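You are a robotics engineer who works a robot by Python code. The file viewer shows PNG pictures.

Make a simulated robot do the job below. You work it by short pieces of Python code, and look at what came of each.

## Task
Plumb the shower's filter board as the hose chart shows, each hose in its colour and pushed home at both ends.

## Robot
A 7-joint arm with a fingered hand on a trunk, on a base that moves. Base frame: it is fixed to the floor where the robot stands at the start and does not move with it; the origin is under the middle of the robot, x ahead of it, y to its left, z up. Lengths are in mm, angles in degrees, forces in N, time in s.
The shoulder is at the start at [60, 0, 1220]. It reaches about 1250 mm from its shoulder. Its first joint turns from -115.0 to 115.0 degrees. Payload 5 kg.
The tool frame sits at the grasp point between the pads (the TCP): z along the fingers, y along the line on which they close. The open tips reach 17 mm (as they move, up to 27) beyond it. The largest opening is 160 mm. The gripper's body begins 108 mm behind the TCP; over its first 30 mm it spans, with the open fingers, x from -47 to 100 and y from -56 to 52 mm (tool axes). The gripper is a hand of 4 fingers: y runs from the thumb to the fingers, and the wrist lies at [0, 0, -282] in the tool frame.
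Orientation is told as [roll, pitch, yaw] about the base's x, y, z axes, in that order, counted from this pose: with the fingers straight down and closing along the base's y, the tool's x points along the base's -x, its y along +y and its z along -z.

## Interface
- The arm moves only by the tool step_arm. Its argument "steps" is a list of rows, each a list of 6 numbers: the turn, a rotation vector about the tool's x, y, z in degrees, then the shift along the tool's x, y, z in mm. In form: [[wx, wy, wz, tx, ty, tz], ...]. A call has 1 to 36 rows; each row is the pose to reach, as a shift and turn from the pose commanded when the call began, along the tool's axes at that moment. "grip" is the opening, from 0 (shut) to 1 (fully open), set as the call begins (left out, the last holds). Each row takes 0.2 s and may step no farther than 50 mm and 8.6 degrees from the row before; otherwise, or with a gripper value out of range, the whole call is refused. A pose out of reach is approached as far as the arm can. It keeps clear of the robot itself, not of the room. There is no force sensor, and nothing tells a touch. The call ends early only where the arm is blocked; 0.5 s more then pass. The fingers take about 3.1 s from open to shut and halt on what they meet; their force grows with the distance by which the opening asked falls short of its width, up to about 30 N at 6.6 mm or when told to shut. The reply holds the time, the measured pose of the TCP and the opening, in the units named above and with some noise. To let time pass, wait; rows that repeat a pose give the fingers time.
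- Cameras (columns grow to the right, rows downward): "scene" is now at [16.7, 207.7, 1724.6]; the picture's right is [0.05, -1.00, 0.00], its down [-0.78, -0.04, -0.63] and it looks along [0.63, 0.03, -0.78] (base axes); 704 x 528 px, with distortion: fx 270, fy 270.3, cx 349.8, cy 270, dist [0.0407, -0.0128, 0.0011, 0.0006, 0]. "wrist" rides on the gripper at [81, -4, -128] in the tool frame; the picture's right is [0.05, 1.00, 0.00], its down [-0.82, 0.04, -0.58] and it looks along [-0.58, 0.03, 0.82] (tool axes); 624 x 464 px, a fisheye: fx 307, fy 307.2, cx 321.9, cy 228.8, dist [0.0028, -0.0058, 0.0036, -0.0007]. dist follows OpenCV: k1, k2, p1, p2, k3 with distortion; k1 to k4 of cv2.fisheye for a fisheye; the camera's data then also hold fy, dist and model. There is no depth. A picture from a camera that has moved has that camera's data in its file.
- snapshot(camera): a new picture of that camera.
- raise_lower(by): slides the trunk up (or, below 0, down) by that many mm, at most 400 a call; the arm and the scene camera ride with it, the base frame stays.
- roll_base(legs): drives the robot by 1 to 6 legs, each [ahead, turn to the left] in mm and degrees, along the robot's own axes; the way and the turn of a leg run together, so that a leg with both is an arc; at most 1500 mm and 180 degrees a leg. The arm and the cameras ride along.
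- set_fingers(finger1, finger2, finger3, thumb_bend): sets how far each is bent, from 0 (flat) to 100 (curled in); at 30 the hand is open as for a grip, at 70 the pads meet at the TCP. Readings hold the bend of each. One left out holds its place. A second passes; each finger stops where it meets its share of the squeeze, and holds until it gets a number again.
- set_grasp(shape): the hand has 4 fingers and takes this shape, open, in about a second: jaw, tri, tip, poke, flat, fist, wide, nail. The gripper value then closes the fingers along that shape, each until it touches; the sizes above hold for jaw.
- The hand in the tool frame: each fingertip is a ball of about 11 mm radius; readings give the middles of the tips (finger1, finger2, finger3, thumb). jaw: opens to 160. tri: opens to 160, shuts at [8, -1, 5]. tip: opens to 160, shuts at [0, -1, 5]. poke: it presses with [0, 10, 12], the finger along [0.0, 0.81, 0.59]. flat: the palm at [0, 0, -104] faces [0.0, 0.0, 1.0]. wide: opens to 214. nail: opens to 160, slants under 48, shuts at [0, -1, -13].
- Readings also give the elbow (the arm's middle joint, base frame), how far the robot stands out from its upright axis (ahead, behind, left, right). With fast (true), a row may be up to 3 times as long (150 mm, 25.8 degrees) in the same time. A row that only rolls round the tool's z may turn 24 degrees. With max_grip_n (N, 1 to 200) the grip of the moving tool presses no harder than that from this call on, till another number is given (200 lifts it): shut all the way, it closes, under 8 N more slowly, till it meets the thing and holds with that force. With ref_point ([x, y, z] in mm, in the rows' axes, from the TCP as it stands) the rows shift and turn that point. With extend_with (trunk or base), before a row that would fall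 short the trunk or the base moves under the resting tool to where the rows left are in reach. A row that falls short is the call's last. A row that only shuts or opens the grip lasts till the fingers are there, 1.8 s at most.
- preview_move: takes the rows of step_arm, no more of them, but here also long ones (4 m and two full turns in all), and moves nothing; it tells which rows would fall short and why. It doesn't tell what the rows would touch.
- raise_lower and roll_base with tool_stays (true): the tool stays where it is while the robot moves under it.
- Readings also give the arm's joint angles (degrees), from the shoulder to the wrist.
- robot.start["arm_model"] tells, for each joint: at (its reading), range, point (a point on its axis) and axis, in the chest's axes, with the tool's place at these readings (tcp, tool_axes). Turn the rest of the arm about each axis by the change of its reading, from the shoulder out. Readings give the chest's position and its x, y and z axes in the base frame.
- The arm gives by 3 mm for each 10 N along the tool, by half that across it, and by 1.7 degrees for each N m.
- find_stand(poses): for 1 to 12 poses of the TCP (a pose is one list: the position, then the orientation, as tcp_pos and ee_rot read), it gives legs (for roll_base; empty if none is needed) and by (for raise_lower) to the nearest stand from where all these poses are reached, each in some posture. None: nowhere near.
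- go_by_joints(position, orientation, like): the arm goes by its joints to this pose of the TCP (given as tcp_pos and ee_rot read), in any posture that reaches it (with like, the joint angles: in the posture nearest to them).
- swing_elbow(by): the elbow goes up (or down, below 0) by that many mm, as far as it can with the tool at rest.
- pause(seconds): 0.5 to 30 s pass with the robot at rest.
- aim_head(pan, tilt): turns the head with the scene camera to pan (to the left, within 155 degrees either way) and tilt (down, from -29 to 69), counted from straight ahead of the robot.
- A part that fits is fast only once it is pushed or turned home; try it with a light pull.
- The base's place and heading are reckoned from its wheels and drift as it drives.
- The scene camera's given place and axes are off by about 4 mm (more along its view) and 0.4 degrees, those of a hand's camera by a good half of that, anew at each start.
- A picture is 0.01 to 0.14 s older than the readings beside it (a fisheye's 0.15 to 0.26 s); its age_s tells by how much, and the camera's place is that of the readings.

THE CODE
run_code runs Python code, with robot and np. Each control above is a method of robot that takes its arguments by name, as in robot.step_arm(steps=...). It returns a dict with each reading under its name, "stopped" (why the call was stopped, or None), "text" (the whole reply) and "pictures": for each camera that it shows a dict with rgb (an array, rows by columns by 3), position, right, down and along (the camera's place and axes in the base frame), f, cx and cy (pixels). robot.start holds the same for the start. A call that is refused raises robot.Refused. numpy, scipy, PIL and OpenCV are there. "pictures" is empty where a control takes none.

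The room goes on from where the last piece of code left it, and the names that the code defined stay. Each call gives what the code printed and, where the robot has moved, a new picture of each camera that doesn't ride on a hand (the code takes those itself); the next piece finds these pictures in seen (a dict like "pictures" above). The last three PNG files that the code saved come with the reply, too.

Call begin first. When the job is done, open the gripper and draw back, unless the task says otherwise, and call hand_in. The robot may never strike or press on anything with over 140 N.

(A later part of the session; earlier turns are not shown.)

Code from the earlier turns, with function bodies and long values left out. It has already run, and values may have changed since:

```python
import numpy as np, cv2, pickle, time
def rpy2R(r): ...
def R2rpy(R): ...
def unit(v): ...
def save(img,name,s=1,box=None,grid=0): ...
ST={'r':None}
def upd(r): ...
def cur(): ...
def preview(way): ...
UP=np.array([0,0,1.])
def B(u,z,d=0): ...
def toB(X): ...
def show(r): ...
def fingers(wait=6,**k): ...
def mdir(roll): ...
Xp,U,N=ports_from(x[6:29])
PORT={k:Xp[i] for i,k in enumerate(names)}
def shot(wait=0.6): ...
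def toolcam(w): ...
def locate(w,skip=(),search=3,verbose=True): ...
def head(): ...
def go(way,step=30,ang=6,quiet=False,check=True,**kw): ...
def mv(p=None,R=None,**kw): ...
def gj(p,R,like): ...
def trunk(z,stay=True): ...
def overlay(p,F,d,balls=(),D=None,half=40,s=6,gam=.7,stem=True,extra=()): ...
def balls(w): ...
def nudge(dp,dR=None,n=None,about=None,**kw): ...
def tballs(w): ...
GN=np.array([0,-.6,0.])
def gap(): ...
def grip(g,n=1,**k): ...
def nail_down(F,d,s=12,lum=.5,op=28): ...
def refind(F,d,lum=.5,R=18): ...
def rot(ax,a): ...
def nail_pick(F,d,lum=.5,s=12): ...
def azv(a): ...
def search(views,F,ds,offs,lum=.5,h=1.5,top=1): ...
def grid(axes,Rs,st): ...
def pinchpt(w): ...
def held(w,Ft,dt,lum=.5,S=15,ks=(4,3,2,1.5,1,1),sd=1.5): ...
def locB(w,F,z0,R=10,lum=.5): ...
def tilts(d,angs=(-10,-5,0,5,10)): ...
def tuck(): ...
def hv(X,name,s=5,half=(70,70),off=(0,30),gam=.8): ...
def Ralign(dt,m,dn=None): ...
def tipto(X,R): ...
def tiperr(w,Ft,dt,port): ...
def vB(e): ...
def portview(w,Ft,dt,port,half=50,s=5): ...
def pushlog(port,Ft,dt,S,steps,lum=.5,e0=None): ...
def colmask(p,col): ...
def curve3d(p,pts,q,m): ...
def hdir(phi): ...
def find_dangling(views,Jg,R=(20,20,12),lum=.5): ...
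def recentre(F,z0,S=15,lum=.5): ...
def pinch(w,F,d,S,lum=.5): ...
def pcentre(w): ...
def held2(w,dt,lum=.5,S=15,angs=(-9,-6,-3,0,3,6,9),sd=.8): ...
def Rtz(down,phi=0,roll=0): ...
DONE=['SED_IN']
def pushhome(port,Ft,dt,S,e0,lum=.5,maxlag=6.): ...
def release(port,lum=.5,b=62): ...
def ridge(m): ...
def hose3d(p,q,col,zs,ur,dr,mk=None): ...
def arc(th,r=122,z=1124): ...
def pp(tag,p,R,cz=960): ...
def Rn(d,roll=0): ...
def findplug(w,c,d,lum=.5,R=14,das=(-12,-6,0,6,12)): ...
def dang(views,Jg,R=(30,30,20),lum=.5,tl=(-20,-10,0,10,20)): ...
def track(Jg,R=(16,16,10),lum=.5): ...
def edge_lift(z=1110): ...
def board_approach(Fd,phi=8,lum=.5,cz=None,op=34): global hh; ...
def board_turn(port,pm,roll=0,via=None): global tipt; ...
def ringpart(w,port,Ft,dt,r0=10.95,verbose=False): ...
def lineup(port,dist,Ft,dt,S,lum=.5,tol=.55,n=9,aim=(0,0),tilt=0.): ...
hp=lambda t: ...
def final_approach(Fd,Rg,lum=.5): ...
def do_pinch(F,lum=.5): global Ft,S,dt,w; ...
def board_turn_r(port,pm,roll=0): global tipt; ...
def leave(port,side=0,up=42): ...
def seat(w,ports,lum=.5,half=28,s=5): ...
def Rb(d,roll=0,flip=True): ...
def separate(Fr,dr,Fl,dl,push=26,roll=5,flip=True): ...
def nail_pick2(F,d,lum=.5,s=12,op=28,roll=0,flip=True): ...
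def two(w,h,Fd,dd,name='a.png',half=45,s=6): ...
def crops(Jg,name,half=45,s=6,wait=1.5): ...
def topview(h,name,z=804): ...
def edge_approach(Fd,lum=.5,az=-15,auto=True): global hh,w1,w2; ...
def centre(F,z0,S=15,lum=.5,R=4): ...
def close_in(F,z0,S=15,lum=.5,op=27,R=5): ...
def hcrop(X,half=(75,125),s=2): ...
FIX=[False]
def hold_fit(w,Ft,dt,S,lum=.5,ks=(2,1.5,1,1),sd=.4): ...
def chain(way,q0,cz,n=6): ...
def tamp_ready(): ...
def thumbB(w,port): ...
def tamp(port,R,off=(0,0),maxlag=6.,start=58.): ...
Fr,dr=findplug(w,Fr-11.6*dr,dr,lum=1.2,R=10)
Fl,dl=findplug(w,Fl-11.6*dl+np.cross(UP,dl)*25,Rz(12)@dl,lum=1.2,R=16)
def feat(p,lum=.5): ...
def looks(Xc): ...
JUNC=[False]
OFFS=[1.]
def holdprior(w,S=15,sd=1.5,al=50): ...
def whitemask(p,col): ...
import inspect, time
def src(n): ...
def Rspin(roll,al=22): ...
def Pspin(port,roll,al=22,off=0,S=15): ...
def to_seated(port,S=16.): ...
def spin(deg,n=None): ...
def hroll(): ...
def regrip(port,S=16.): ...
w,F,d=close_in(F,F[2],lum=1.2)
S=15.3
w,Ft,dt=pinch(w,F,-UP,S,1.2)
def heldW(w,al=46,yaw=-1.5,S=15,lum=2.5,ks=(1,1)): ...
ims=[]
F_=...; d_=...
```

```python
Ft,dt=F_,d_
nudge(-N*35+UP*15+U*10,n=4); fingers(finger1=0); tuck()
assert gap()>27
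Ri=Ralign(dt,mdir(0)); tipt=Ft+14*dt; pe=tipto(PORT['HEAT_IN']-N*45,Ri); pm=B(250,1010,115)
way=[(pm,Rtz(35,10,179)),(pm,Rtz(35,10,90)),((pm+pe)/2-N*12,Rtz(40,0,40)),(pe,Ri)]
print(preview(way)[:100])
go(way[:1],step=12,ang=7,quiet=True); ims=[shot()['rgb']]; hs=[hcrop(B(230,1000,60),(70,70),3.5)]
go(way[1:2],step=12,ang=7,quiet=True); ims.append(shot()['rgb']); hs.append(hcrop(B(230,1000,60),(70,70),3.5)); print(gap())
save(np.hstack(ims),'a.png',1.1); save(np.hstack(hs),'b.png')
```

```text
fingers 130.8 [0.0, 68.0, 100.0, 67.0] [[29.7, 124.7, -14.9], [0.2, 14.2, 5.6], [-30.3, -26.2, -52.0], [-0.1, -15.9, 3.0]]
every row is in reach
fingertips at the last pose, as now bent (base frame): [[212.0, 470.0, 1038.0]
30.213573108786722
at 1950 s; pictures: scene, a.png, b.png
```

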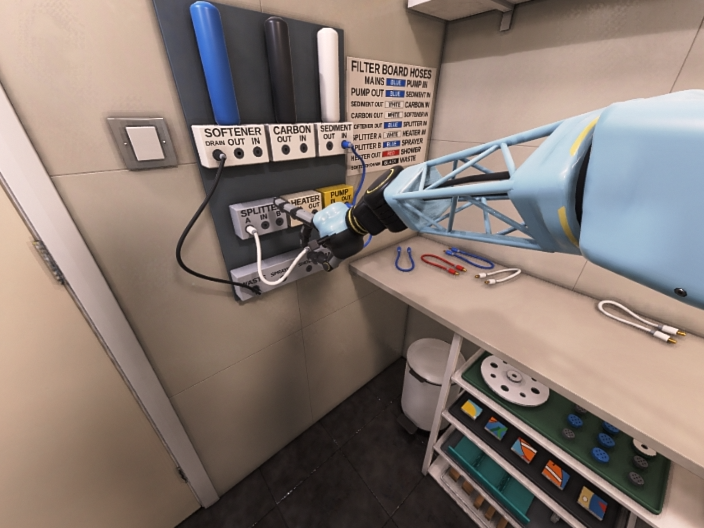

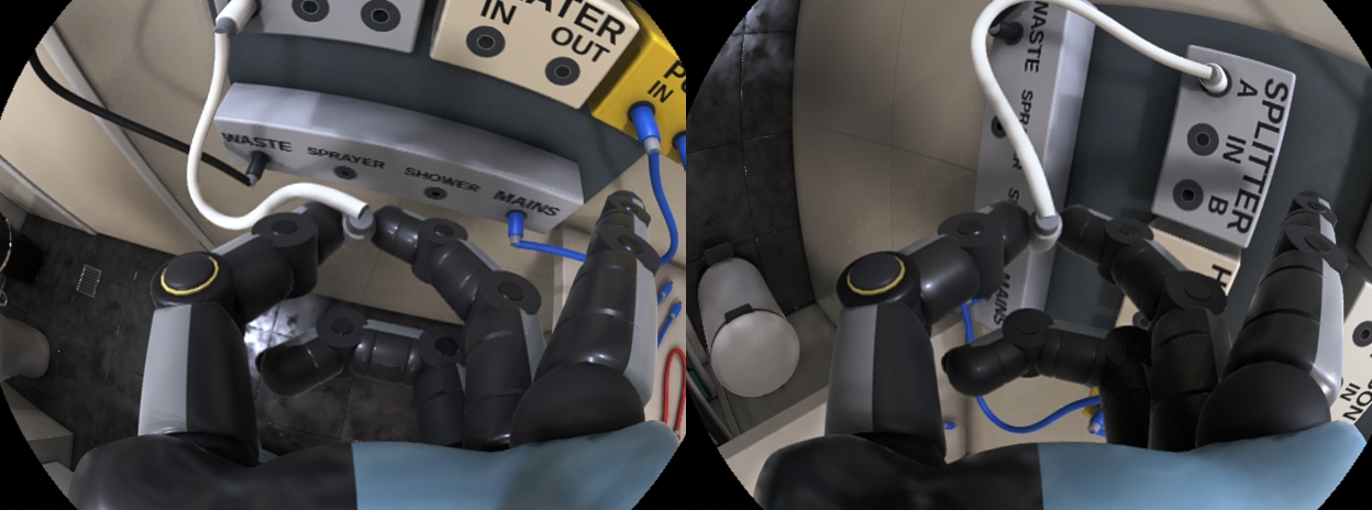

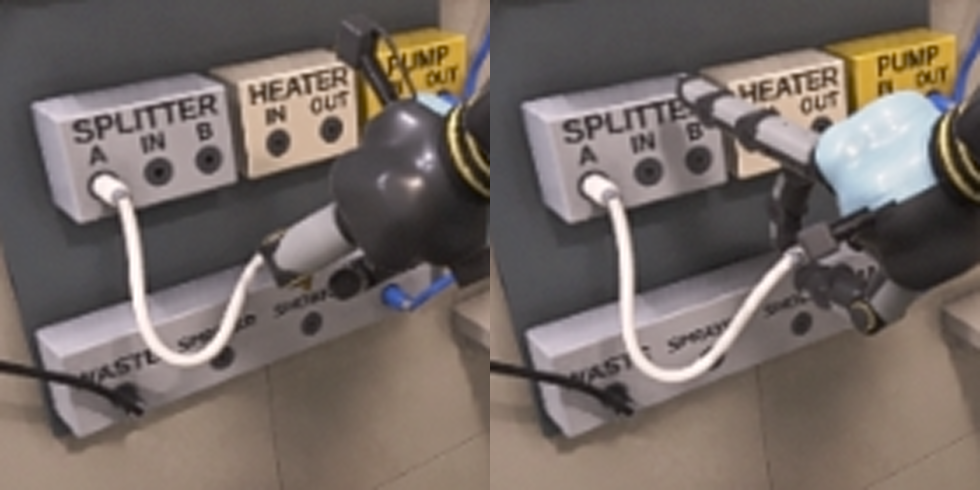

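```python
go(way[2:],step=12,ang=6); w=shot(1.); print(gap())
ims=[]
for al in (44,47,50):
    F_,d_=heldW(w,al,S=S); ims.append(overlay(toolcam(w),F_,d_,tballs(w),half=40,s=6))
save(np.hstack(ims),'b.png'); save(w['rgb'],'a.png',1.3)
```

```text
t 1954.0 pos [ 338.7  498.8 1053.9] rot [ -3.4 -43.9  90.8] open 130.9 q [ -21.1    1.1   -2.    94.2   21.3   44.8 -124.9] elbow [ 121.5 -114.  1256.7] chestz 757.1 stop None
30.213573108786722
fit F [-11.24  -0.31  14.92] d [-0.684, -0.046, 0.728] n 30 med px 0.09 {}
   alpha 43.2 yaw -2.6 s -15.4 off [-0.75 -0.01 -0.71] gap 30.2 tip [-20.82  -0.96  25.11]
fit F [-11.2   -0.35  14.71] d [-0.739, -0.055, 0.672] n 28 med px 0.128 {}
   alpha 47.7 yaw -3.1 s -15.3 off [0.03 0.08 0.04] gap 30.2 tip [-21.54  -1.11  24.12]
fit F [-11.2   -0.34  14.74] d [-0.738, -0.056, 0.672] n 27 med px 0.114 {}
   alpha 47.7 yaw -3.2 s -15.3 off [0.03 0.11 0.04] gap 30.2 tip [-21.54  -1.12  24.16]
at 1955 s; pictures: scene, b.png, a.png
```

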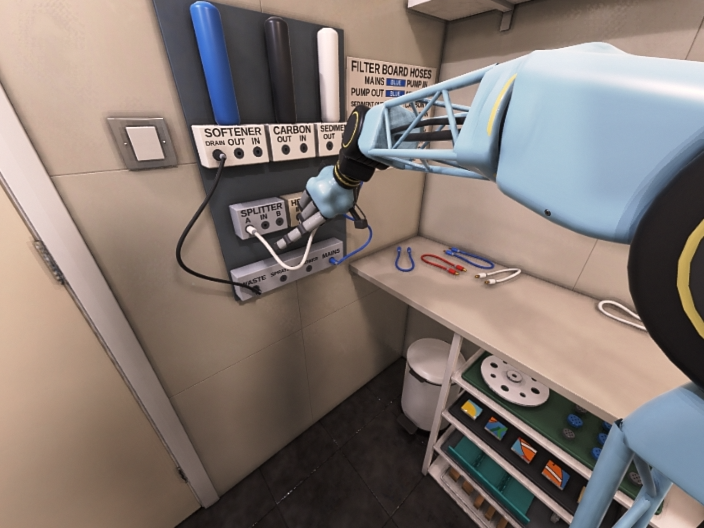

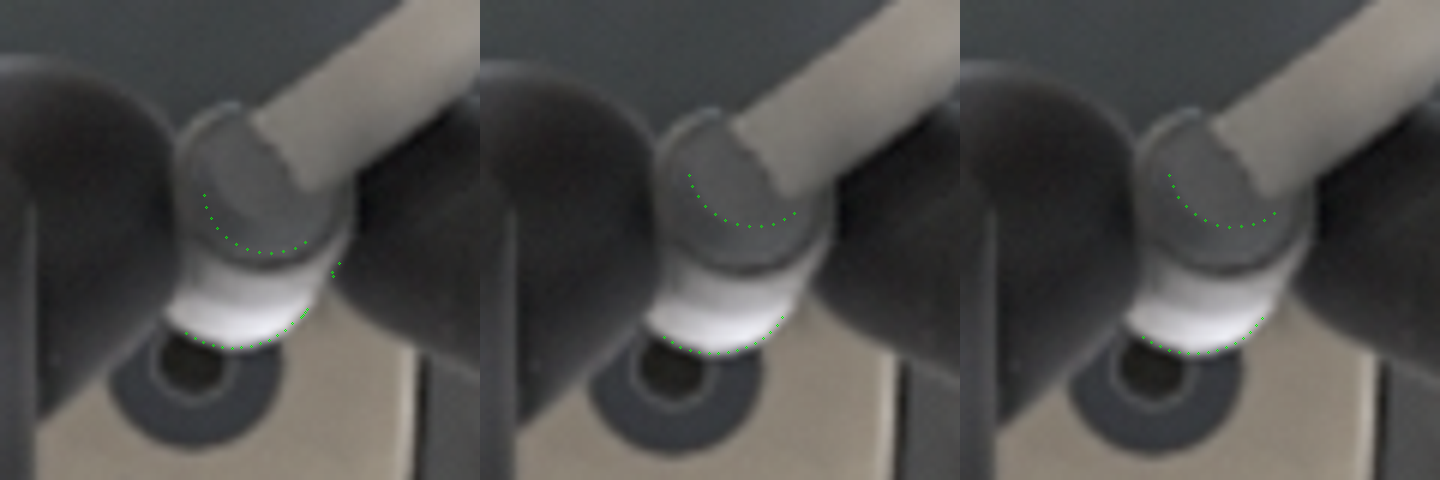

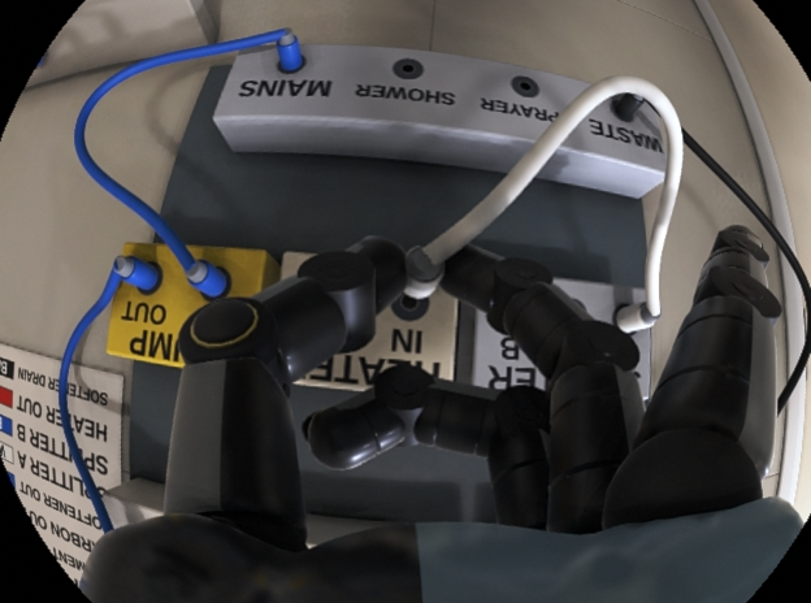

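```python
Ft,dt=F_,d_; tipt=Ft+14*dt; Ri=Ralign(dt,mdir(15))
pe=tipto(PORT['HEAT_IN']+N*14,Ri); print('f1 at end',toB(pe+Ri@np.array(ST['r']['fingertips'][0])))
go([(tipto(PORT['HEAT_IN']-N*25,Ri),Ri)],step=10,ang=4,quiet=True)
w,Ft,dt,e=lineup('HEAT_IN',14,Ft,dt,S,lum=2.5,tol=1.)
im1=portview(w,Ft,dt,'HEAT_IN',half=45,s=5)
w,Ft,dt,e=lineup('HEAT_IN',3,Ft,dt,S,lum=2.5,aim=(0,.4),tol=.6)
print('alpha',np.degrees(np.arctan2(-dt[0],dt[2])))
save(np.hstack([im1,portview(w,Ft,dt,'HEAT_IN',half=45,s=5)]),'b.png'); save(w['rgb'],'a.png',1.3)
```

```text
f1 at end [ 175.84 1069.73   57.1 ]
  tip [-1.4  -0.92 24.78] ang [ 0.05 -0.07] ports 3.5 gap 30.2
  tip [-0.1  -0.36 13.76] ang [-0.03  0.05] ports 3.5 gap 30.2
  tip [-0.06 -0.33 13.77] ang [-0.03  0.05] ports 3.5 gap 30.2
  tip [-0.62 -0.33  3.1 ] ang [-0.24 -0.05] ports 3.5 gap 30.2
  tip [0.88 1.02 2.85] ang [-0.05  0.09] ports 3.5 gap 30.2
  tip [-0.25  0.6   3.39] ang [-0.25 -0.04] ports 3.5 gap 30.2
alpha 47.60227504386801
at 1962 s; pictures: scene, b.png, a.png
```

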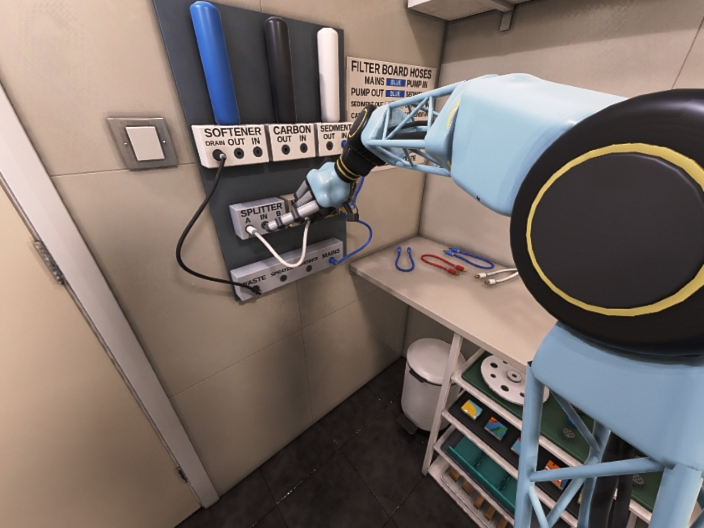

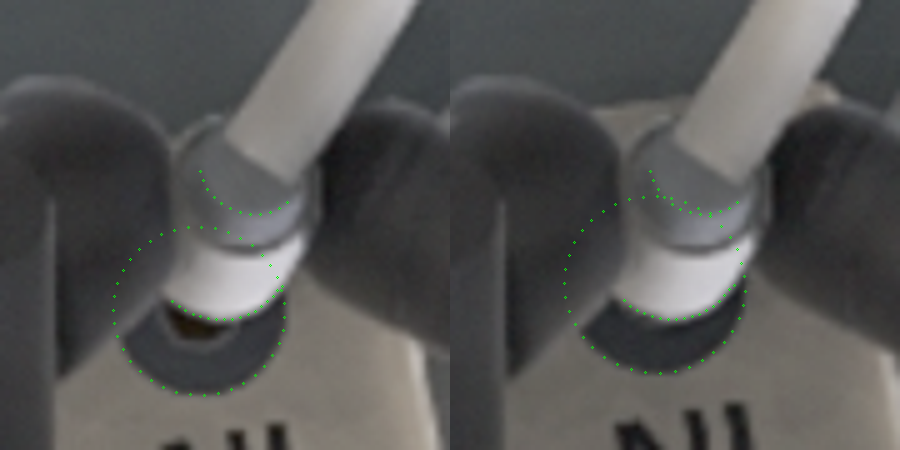

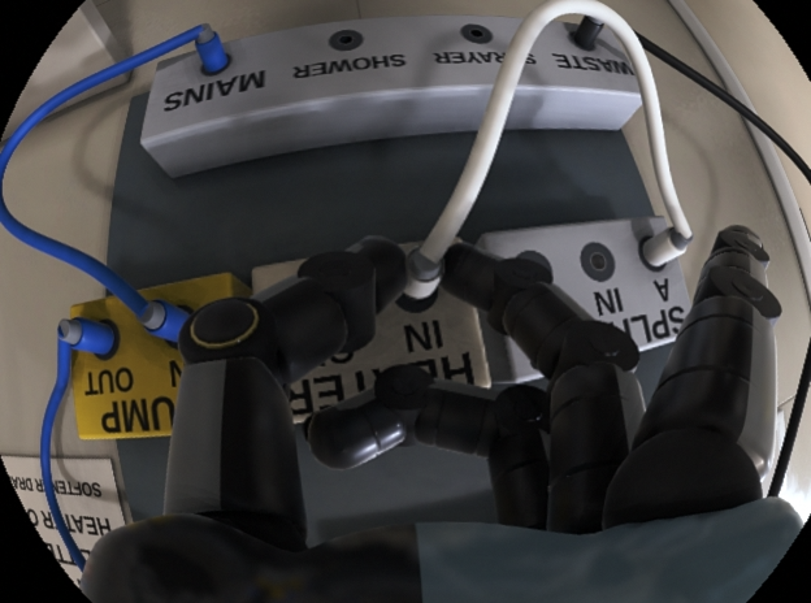

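```python
ok,w,Ft,dt,lag=pushhome('HEAT_IN',Ft,dt,S,e[2],lum=2.5); print(ok,lag)
```

```text
cmd 3.0 lag -1.0 hand [-0.18  1.23 -0.6 ] seen [-0.15  1.27 -0.61] ang [-0.25  0.01] gap 30.2 np 3
  cmd 6.0 lag -0.5 hand [-0.23  1.09 -3.08] seen [ 0.01  1.25 -3.07] ang [0.26 0.23] gap 30.2 np 3
  cmd 9.0 lag 0.8 hand [ 0.02  1.35 -4.84] seen [-0.03  1.12 -4.82] ang [-0.25 -0.48] gap 30.2 np 3
  cmd 12.0 lag 0.8 hand [-0.04  0.98 -7.84] seen [ 0.01  1.1  -7.84] ang [-0.06  0.14] gap 30.2 np 3
  cmd 15.0 lag 2.8 hand [ 0.24  1.08 -8.8 ] seen [ 0.08  1.08 -8.74] ang [-0.24 -0.08] gap 32.3 np 3
  cmd 17.0 lag 3.5 hand [  0.09   1.3  -10.11] seen [ -0.01   0.95 -10.03] ang [-0.02 -0.84] gap 32.3 np 3
  cmd 19.0 lag 2.2 hand [  0.24   0.96 -13.46] seen [  0.14   0.9  -13.39] ang [-0.14 -0.26] gap 32.3 np 2
  cmd 21.0 lag 3.3 hand [  0.14   1.12 -14.31] seen [ -0.27   0.87 -14.23] ang [-0.46 -0.6 ] gap 32.3 np 2
  cmd 23.0 lag 5.2 hand [  0.32   0.99 -14.37] seen [  0.01   0.91 -14.3 ] ang [-0.18 -0.19] gap 32.3 np 2
  cmd 25.0 lag 7.0 hand [  0.44   0.91 -14.61] seen [ -0.02   0.92 -14.52] ang [-0.11 -0.23] gap 32.3 np 2
  cmd 15.8 lag -1.2 hand [ -0.07   1.01 -13.56] seen [  0.09   1.1  -13.52] ang [0.24 0.07] gap 32.3 np 2
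  pull test: fast 1.05
True 7.004817813486071
at 1975 s; pictures: scene, a.png
```

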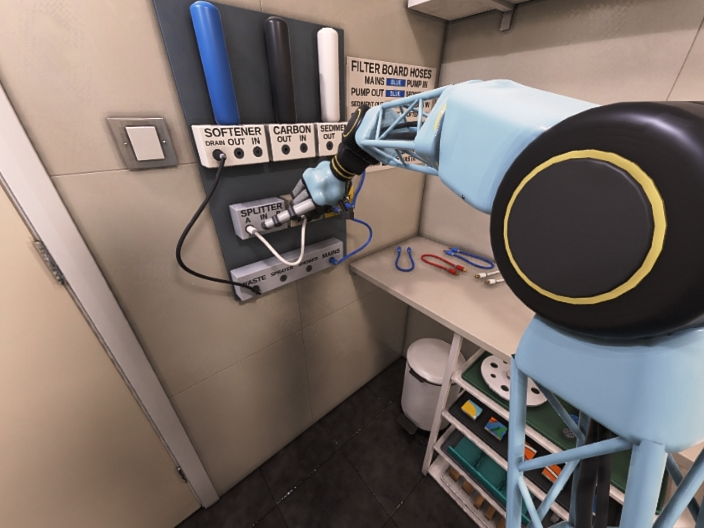

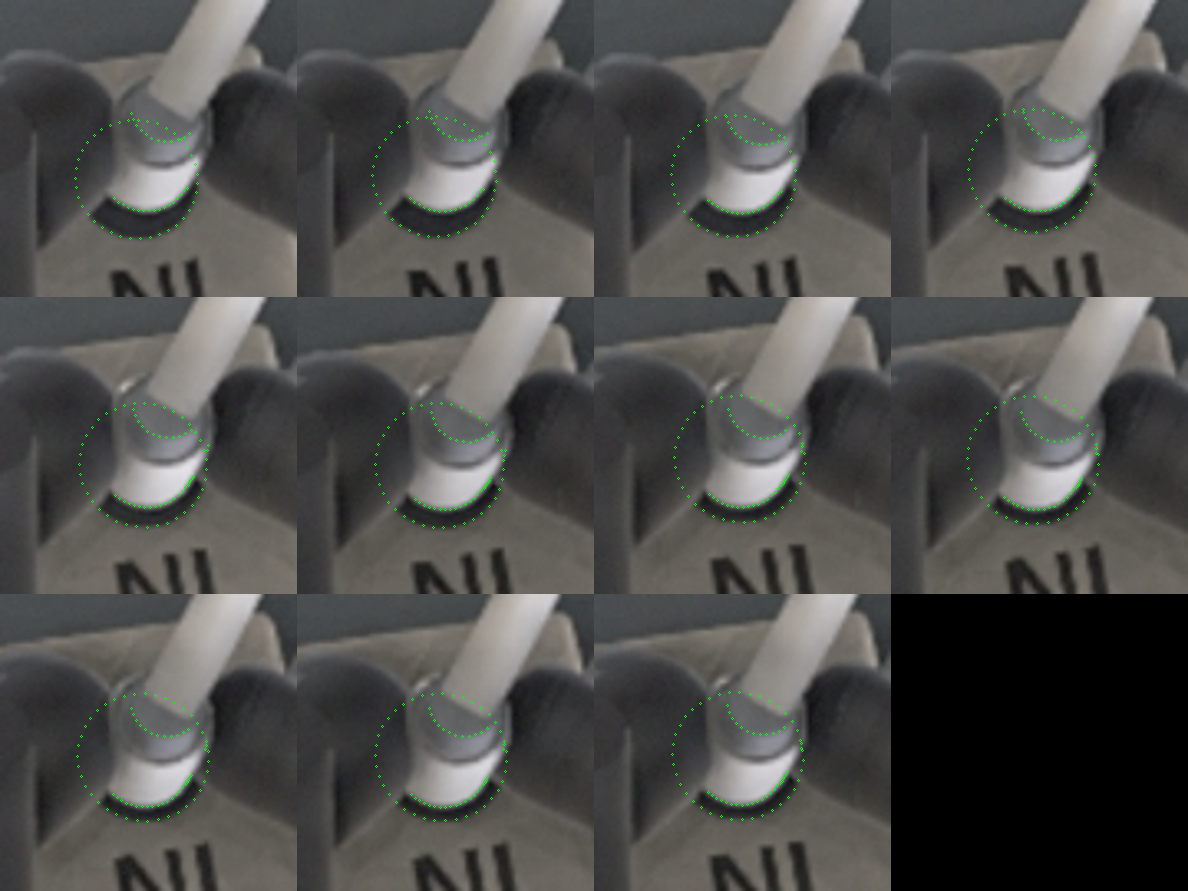

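```python
im=release('HEAT_IN',2.5,b=62)
nudge(mdir(15)*26-N*4,n=4); nudge(-N*45+UP*10,n=4)
go([(B(260,1090,120),Rtz(40,0,0))],step=15,ang=6)
w=locate(shot(1),skip=DONE); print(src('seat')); r_=seat(w,['SPL_A','HEAT_IN']); save(w['rgb'],'b.png',1.3); print(DONE)
```

```text
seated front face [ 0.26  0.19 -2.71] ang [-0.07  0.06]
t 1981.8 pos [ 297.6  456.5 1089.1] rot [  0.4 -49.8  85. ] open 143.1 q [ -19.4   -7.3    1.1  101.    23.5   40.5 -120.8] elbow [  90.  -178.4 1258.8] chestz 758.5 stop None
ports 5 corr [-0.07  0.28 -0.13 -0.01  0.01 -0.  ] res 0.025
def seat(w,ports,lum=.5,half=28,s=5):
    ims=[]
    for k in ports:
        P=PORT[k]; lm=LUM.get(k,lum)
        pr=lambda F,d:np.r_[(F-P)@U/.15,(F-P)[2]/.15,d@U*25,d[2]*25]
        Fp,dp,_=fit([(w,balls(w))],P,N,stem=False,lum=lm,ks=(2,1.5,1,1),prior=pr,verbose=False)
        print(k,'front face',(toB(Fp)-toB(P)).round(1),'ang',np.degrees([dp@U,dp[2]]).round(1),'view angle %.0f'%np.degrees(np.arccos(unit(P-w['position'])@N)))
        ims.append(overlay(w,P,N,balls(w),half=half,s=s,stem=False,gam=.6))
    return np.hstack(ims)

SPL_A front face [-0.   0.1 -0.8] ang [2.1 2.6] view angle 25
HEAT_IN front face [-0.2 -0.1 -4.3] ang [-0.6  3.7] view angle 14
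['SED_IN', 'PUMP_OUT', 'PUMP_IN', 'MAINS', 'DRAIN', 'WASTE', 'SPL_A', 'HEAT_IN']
at 1983 s; pictures: scene, b.png
```

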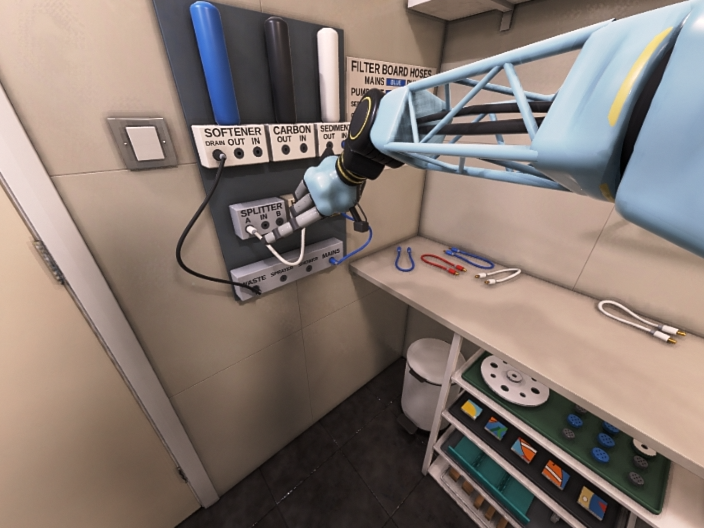

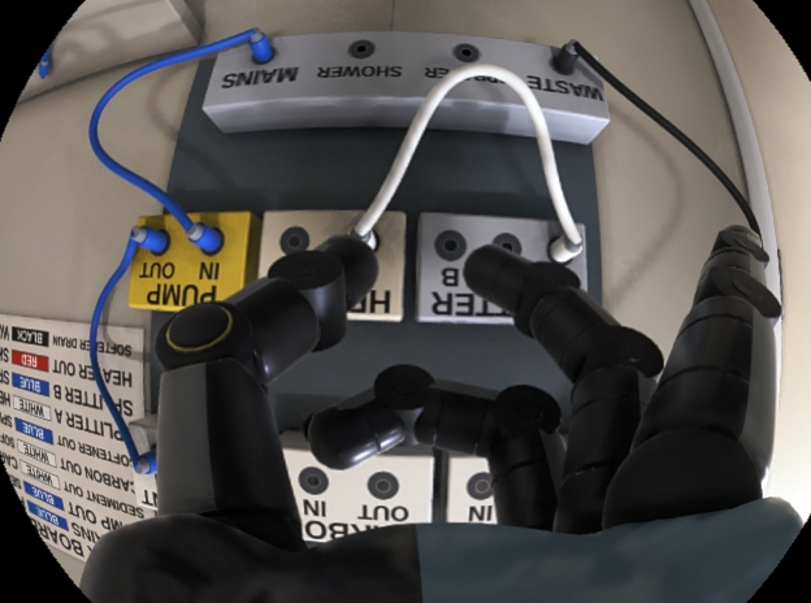

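```python
go([(B(400,1060,130),Rtz(40,20,0))],step=20,ang=6,quiet=True)
w=locate(shot(1),skip=DONE); im=seat(w,['SPL_A','HEAT_IN','PUMP_IN','PUMP_OUT'],s=6); save(im,'c.png')
go([(B(480,950,230),Rtz(55,-20,0))],step=25,ang=6)
trunk(960,stay=False); print(toB(cur()[0]))
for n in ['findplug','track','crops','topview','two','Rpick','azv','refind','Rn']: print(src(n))
```

```text
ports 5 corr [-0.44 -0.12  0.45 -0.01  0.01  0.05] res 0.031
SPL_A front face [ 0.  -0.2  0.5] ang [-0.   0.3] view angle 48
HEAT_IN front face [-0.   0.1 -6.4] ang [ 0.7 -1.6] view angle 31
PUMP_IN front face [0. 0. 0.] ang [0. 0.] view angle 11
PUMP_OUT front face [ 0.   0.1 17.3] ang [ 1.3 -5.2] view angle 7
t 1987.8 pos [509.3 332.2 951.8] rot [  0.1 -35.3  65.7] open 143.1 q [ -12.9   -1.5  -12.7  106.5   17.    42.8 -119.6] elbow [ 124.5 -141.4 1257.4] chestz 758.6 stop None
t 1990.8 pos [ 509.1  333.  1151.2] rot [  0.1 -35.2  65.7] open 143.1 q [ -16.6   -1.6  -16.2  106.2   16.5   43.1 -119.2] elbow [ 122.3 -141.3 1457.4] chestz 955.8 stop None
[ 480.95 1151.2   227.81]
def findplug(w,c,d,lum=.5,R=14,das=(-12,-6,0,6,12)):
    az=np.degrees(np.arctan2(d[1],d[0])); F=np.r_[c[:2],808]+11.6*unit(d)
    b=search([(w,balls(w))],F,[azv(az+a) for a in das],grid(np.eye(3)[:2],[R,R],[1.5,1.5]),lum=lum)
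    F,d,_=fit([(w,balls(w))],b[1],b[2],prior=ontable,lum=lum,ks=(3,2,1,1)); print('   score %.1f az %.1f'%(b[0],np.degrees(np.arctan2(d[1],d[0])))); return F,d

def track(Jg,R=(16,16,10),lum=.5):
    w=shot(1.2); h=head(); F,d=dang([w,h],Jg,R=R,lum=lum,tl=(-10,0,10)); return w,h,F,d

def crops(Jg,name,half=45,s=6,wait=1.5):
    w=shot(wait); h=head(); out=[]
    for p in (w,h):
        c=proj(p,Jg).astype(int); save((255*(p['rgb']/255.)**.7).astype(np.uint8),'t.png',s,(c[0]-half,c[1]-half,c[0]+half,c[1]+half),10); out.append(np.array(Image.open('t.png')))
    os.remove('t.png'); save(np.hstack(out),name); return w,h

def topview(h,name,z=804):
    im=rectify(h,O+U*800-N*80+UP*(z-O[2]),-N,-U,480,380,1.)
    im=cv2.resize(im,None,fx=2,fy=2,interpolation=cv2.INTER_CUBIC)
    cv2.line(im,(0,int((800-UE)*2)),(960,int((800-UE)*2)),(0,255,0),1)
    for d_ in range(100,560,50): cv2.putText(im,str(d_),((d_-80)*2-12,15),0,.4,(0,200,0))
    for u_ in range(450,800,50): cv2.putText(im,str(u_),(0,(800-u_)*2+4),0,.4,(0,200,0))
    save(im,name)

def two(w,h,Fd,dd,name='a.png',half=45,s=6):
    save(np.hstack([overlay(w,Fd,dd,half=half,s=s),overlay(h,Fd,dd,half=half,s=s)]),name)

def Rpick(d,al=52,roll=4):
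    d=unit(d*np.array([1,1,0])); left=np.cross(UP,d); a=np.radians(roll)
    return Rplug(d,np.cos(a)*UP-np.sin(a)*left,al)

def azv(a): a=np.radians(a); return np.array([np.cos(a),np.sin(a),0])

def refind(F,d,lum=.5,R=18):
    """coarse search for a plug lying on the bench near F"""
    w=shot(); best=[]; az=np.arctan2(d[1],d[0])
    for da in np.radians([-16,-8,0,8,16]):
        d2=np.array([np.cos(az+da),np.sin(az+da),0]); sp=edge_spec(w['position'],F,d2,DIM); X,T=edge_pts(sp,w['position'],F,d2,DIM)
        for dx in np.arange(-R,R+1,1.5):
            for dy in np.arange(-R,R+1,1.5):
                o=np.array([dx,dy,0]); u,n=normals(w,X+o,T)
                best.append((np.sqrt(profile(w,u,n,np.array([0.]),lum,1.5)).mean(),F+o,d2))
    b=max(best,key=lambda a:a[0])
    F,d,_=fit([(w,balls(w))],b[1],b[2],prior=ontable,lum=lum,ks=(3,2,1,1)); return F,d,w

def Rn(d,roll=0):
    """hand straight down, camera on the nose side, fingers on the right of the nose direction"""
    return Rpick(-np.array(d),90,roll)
at 1991 s; pictures: scene, c.png
```

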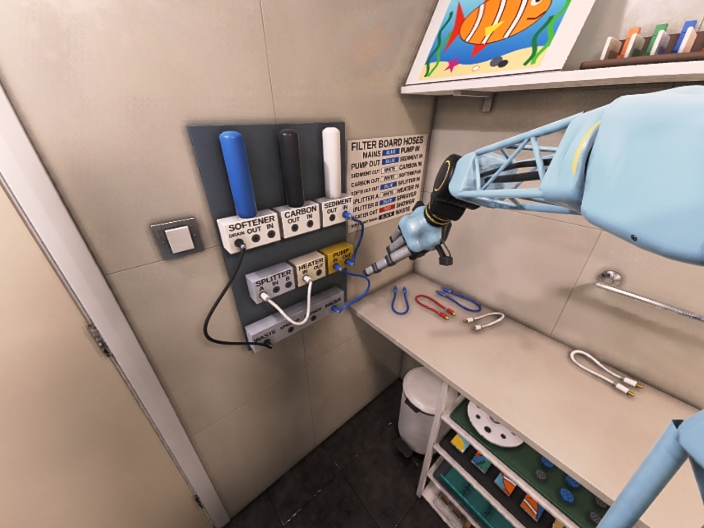

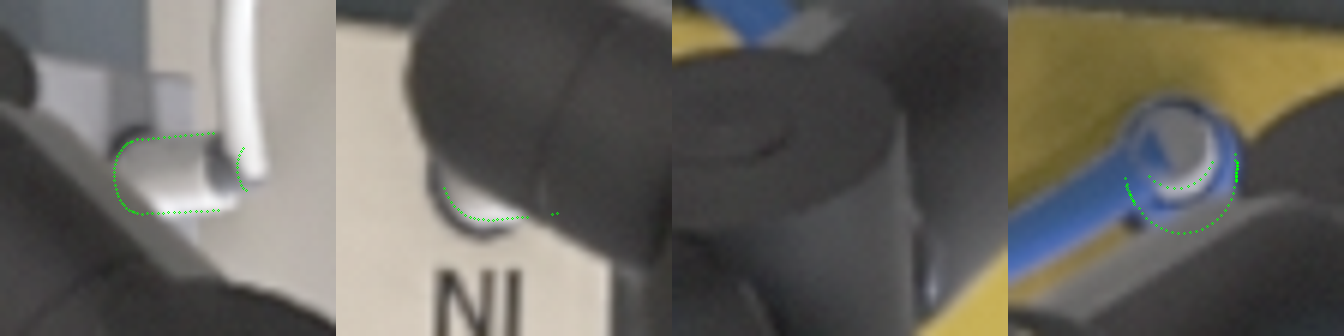

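```python
h=head(); topview(h,'a.png')
print(ST['r']['joint angles'])
pp('red flip',[800,296,950],Rb(azv(-90),0,True))
pp('red noflip',[800,296,950],Rb(azv(-90),0,False))
pp('lay flip',B(536,855,200),Rb(azv(125),0,True))
pp('lay noflip',B(536,855,200),Rb(azv(125),0,False))
print(GN)
```

```text
[-16.6, -1.6, -16.2, 106.2, 16.5, 43.1, -119.2]
red flip
    [   8.   44.   -9.   59.    6.   77. -150.]
    [  -6.   48.  -38.   59.   28.   81. -161.]
    [  22.   45.   21.   59.  -15.   78. -139.]
    [  -3.   47.  -32.   59. -157.  -80.   21.]
    [ 40.  61.  73.  59. 123. -92.  60.]
    [  31.   49.   40.   59.  -29.   81. -131.]
    [  36.   54.   56.   59.  -42.   85. -126.]
red noflip
    [ -6.  48. -38.  59.  27.  81.  19.]
    [ 8. 44. -9. 59.  6. 77. 30.]
    [-15.  57. -64.  59.  49.  88.   9.]
    [  -3.   47.  -32.   59. -157.  -80. -159.]
    [ 22.  45.  21.  59. -15.  78.  41.]
    [ 31.  49.  40.  59. -29.  81.  49.]
    [  42.   67.   86.   59.  112.  -98. -117.]
    [ 36.  54.  56.  59. -42.  85.  54.]
lay flip
    [-31.  37. -41.  94.  27.  59.  -8.]
    [-5. 31. -3. 94.  2. 55. 12.]
    [-44.  49. -65.  94.  47.  69. -22.]
    [ 14.  33.  24.  94. -15.  56.  25.]
    [-19.  33. -23.  94.  15.  56.   2.]
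    [ 28.  39.  45.  94. -31.  61.  37.]
    [ 36.  46.  61.  94. -43.  67.  46.]
lay noflip
    [  -5.   31.   -3.   94.    2.   55. -168.]
    [-31.  37. -41.  94.  27.  59. 172.]
    [-44.  49. -65.  94.  47.  69. 158.]
    [  14.   33.   24.   94.  -15.   56. -155.]
    [  28.   39.   45.   94.  -31.   61. -143.]
    [  36.   46.   61.   94.  -43.   67. -134.]
[ 0.  -0.6  0. ]
at 1991 s; pictures: a.png
```

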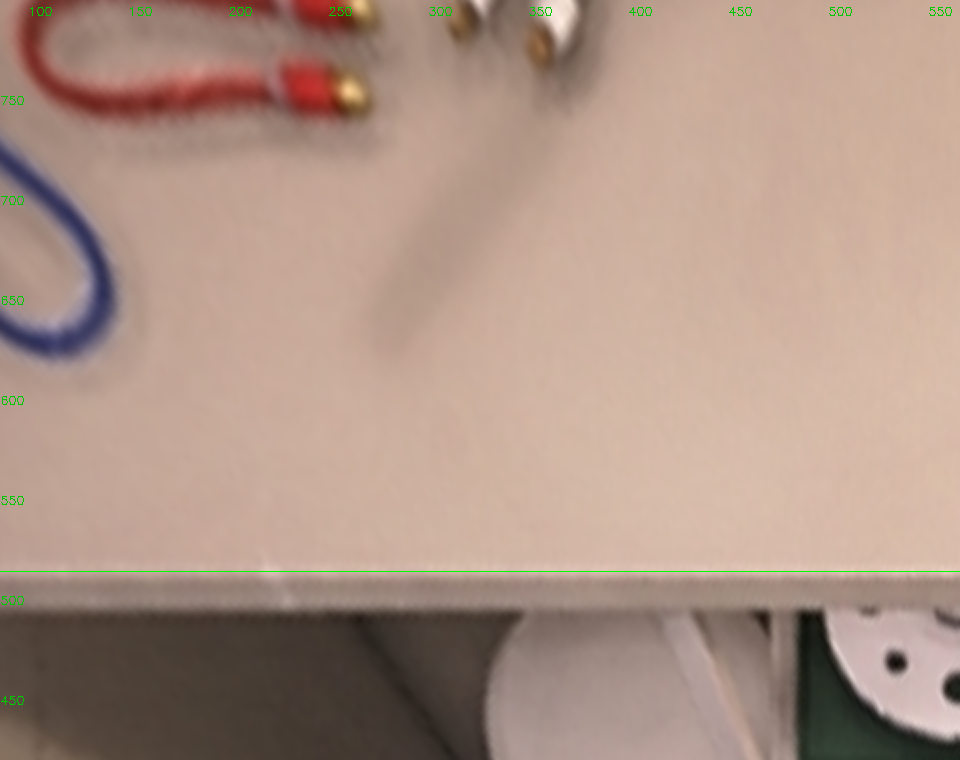

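```python
SWIVEL[0]=False; JUNC[0]=True; OFFS[0]=1; FIX[0]=False
upd(robot.set_grasp(shape='nail')); grip(60/160,3,max_grip_n=200)
d0=azv(-90); R0=Rb(d0,0,True)
gj(np.array([760,300,990.]),R0,[8,44,-9,59,6,77,-150])
mv(np.array([800,296,890.]),R0); w=shot(1)
Fr,dr=findplug(w,np.array([780,299]),d0,.5); Fl,dl=findplug(w,np.array([821,294]),d0,.5)
save(np.hstack([overlay(w,Fr,dr,balls(w),half=45,s=5),overlay(w,Fl,dl,balls(w),half=45,s=5)]),'b.png'); save(w['rgb'],'a.png',1.3)
print(np.linalg.norm(Fr-11*dr-Fl+11*dl))
```

```text
t 1999.6 pos [760.4 299.8 990.1] rot [ 0.2 -0.1  0.1] open 60.0 q [-18.3  50.7 -62.3  63.1  43.5  87.8 -78.8] elbow [ 316.7  177.4 1254.1] chestz 955.7 stop None
!! short None 58.2 0.3
clock: 2000.9
tcp_pos: [755.7, 258.2, 889.6]
ee_rot: [0.1, 0.3, 0.1]
opening: 60.0
shape: nail
bend: [2.0, 57.0, 2.0, 42.0]
fingertips: [[29.8, 124.2, -14.2], [0.1, 40.2, -2.2], [-30.0, 124.7, -15.2], [0.8, -42.5, -5.0]]
joint angles: [-20.0, 52.2, -61.1, 76.1, 45.3, 77.4, -85.6]
elbow: [307.5, 191.9, 1245.0]
joints allow a turn about the tool's z of: [270.0, -120.0]
trunk travel left (down, up): 
t 2000.9 pos [755.7 258.2 889.6] rot [0.1 0.3 0.1] open 60.0 q [-20.   52.2 -61.1  76.1  45.3  77.4 -85.6] elbow [ 307.5  191.9 1245. ] chestz 955.4 stop None
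Traceback (most recent call last):
  File "code232", line 5, in <module>
    mv(np.array([800,296,890.]),R0); w=shot(1)
    ~~^^^^^^^^^^^^^^^^^^^^^^^^^^^^^
Short: fell short
at 2001 s; pictures: scene
```

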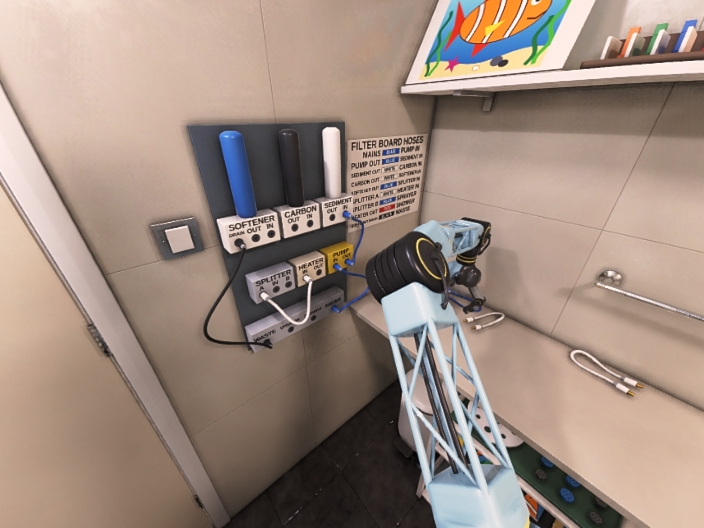

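```python
import dis, builtins
used={}
def walk(co,fn):
    for i in dis.get_instructions(co):
        if i.opname=='LOAD_GLOBAL' and not hasattr(builtins,i.argval): used.setdefault(i.argval,set()).add(fn)
    for c in co.co_consts:
        if inspect.iscode(c): walk(c,fn)
for n_,f_ in list(globals().items()):
    if inspect.isfunction(f_) and f_.__globals__ is globals(): walk(f_.__code__,n_)
print({k:sorted(v_)[:3] for k,v_ in used.items() if not callable(globals().get(k)) and not inspect.ismodule(globals().get(k))})
R0=np.diag([-1.,1,-1])
print(rpy2R([0,0,0]), R2rpy(Rb(azv(-90),0,True)))
print(ST.keys())
```

```text
{'DONE': ['board_approach', 'final_approach', 'lineup'], 'PORT': ['Pspin', 'ba', 'board_turn'], 'N': ['B', 'Pspin', 'Ralign'], 'U': ['B', 'dang', 'find_dangling'], 'R0': ['R2rpy', 'rpy2R'], 'ST': ['brief', 'chest', 'cur'], 'robot': ['board_approach', 'edge_approach', 'fingers'], 'AM': ['fk'], 'RCT': ['ba', 'ba2', 'camlook'], 'RAWP': ['shot'], 'RAWR': ['shot'], 'PC': ['locate', 'shot', 'toolcam'], 'RC': ['locate', 'shot', 'toolcam'], 'O': ['B', 'hose3d', 'toB'], 'UP': ['B', 'Rpick', 'Rtz'], 'names': ['ba', 'ba2', 'ports_from'], 'CAL': ['ba', 'ba2'], 'PCT': ['ba', 'ba2'], 'OBS': ['ba', 'ba2'], 'rowi': ['ports_from'], 'D0': ['ba2', 'curve3d'], 'PU': ['ba2'], 'SE': ['head'], 'RNG': ['ik'], 'SWIVEL': ['edge_spec'], 'RIM': ['edge_spec'], 'JUNC': ['edge_spec'], 'LIN': ['feat'], 'DIM': ['fit', 'held2', 'overlay'], 'G': ['Pspin', 'board_approach', 'edge_approach'], 'GN': ['nail_down', 'nail_pick2'], 'OFFS': ['holdprior'], 'tipt': ['tipto'], 'FIX': ['hold_fit'], 'hh': ['board_approach', 'centre', 'close_in'], 'AL': ['board_approach', 'edge_approach'], 'w1': ['edge_approach'], 'w2': ['edge_approach'], 'dt': ['board_turn', 'board_turn_r', 'do_pinch'], 'Ft': ['board_turn',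 'board_turn_r', 'do_pinch'], 'w': ['do_pinch'], 'S': ['do_pinch'], 'LUM': ['seat'], 'UE': ['topview'], 'used': ['walk']}
[[-1.  0.  0.]
 [ 0.  1.  0.]
 [ 0.  0. -1.]] [ 0.  0. 90.]
dict_keys(['r'])
at 2001 s; pictures: none, as the robot has not moved
```

```python
names=list(PORT)
RP=Rb(azv(-90),0,True)
mv(np.array([756,270,990.]),None,quiet=True)
gj(np.array([770,300,990.]),RP,[8,44,-9,59,6,77,-150])
mv(np.array([800,296,890.]),RP); w=shot(1)
Fr,dr=findplug(w,np.array([780,299]),azv(-90),.5); Fl,dl=findplug(w,np.array([821,294]),azv(-90),.5)
save(np.hstack([overlay(w,Fr,dr,balls(w),half=45,s=5),overlay(w,Fl,dl,balls(w),half=45,s=5)]),'b.png'); save(w['rgb'],'a.png',1.3)
print(np.linalg.norm(Fr-11*dr-Fl+11*dl))
```

```text
t 2005.4 pos [770.5 300.2 989.4] rot [-0.1 -0.1 89.9] open 60.0 q [   6.5   39.8   -8.1   60.9    5.4   79.5 -148.4] elbow [ 377.6   54.5 1313. ] chestz 957.0 stop None
t 2006.8 pos [799.4 297.6 891. ] rot [-0.1 -0.1 90. ] open 60.0 q [   8.5   45.5   -6.8   63.1    5.2   71.7 -149.7] elbow [ 412.8   64.8 1275.4] chestz 957.0 stop None
fit F [775.81 291.41 807.54] d [-0.117, -0.993, 0.017] n 140 med px 0.192 {}
   score 8.2 az -96.7
fit F [818.97 284.59 807.45] d [-0.14, -0.99, 0.021] n 140 med px 0.234 {}
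   score 7.9 az -98.0
43.95484568901752
at 2008 s; pictures: scene, b.png, a.png
```

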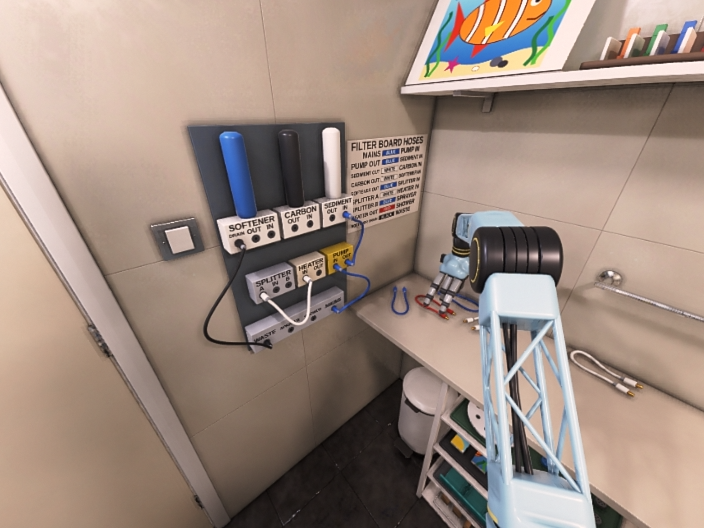

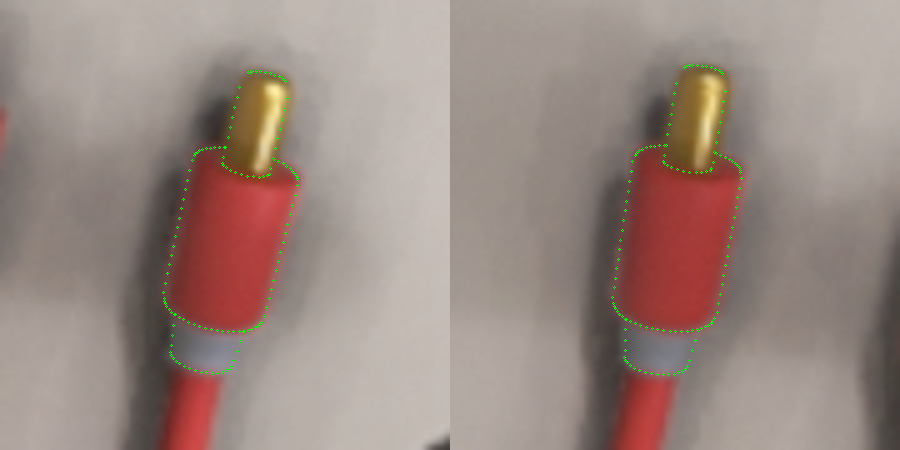

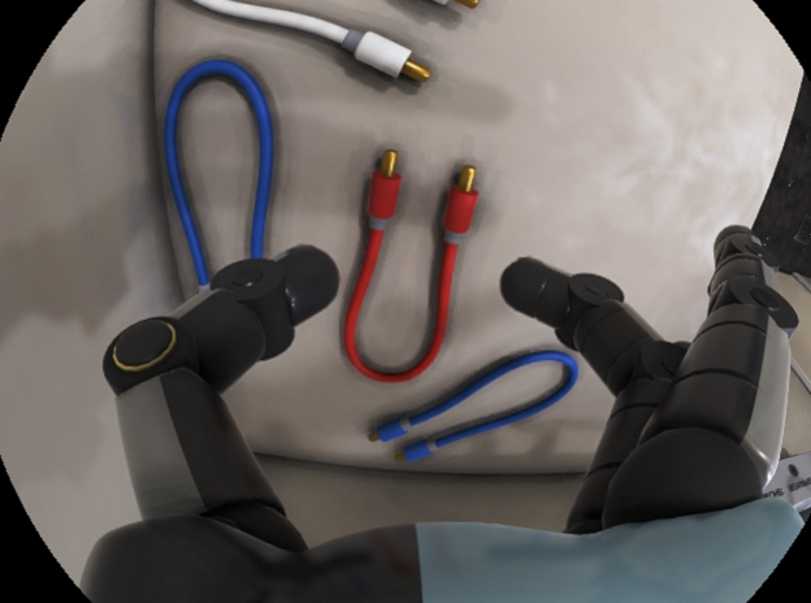

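```python
grip(1.0,3,max_grip_n=200); upd(robot.pause(seconds=1.5)); show(ST['r'])
im=separate(Fr,dr,Fl,dl,push=28,roll=5,flip=True)
grip(60/160,3); mv(np.array([795,300,880.]),Rb(dr,0,True),quiet=True); w=shot(1)
Fr,dr=findplug(w,Fr-11.6*dr,dr,.5); Fl,dl=findplug(w,Fl-11.6*dl+np.cross(UP,dl)*22,dl,.5,das=(-10,0,10,20,30))
save(np.hstack([im,w['rgb']]),'a.png',1.1); print(np.linalg.norm(Fr-11*dr-Fl+11*dl))
```

```text
nail 159.9 [2.0, 30.0, 2.0, 28.0] [[29.8, 124.2, -14.2], [0.7, 90.5, 7.6], [-30.0, 124.7, -15.2], [-0.2, -92.8, 4.3]]
thumb [797.74 298.95 816.45] want [798.8 298.9 815.5]
fit F [774.99 290.27 807.61] d [-0.155, -0.988, 0.019] n 140 med px 0.186 {}
   score 8.4 az -98.9
fit F [848.7  285.68 807.42] d [0.064, -0.998, 0.022] n 140 med px 0.211 {}
   score 8.1 az -86.3
71.43716251908445
at 2023 s; pictures: scene, a.png
```

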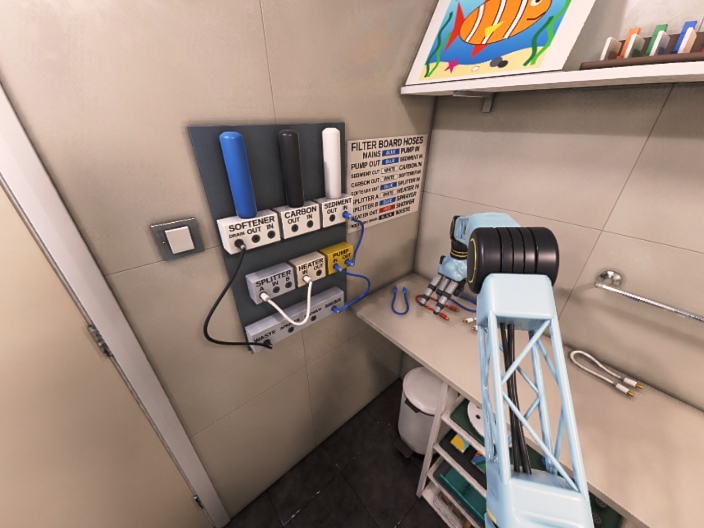

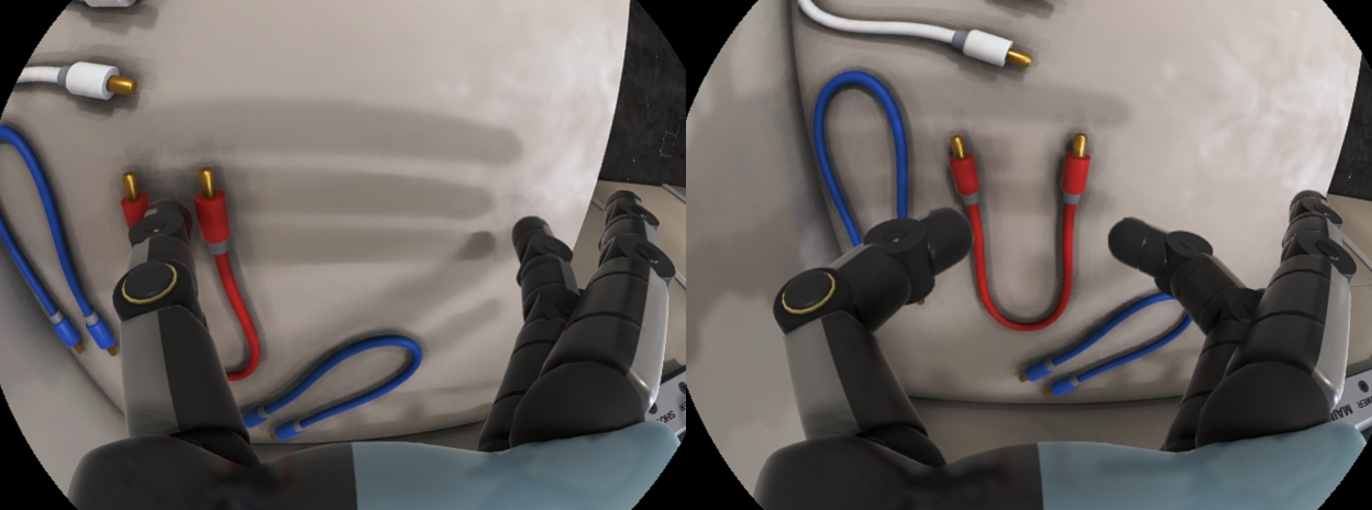

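```python
res=nail_pick2(Fr,dr,.5,flip=True); print(res)
p_,R_=cur(); go([(p_+[0,0,40],R_),(p_+[-20,0,130],R_)],step=12,quiet=True); w=shot(1); print(gap()); save(w['rgb'],'b.png',1.3)
```

```text
fit F [775.21 289.67 808.02] d [-0.163, -0.987, 0.006] n 138 med px 0.238 {}
 pinch [777.12 302.59 793.52] f2 [751.85 306.69 810.42] th [802.75 298.18 813.02] f1 812.8 [1.0, 68.0, 1.0, 54.0]
nail 7.9 [26.0, 73.0, 26.0, 58.0] [[30.1, 95.5, 3.3], [-0.4, 13.2, -12.2], [-29.8, 96.1, 4.4], [-0.4, -20.2, -13.8]]
fit F [ 14.85  -1.94 -12.35] d [0.997, -0.007, -0.077] n 106 med px 0.199 {}
(array([ 14.85,  -1.94, -12.35]), array([ 1.  , -0.01, -0.08]))
33.43830139226572
at 2041 s; pictures: scene, a.png, b.png
```

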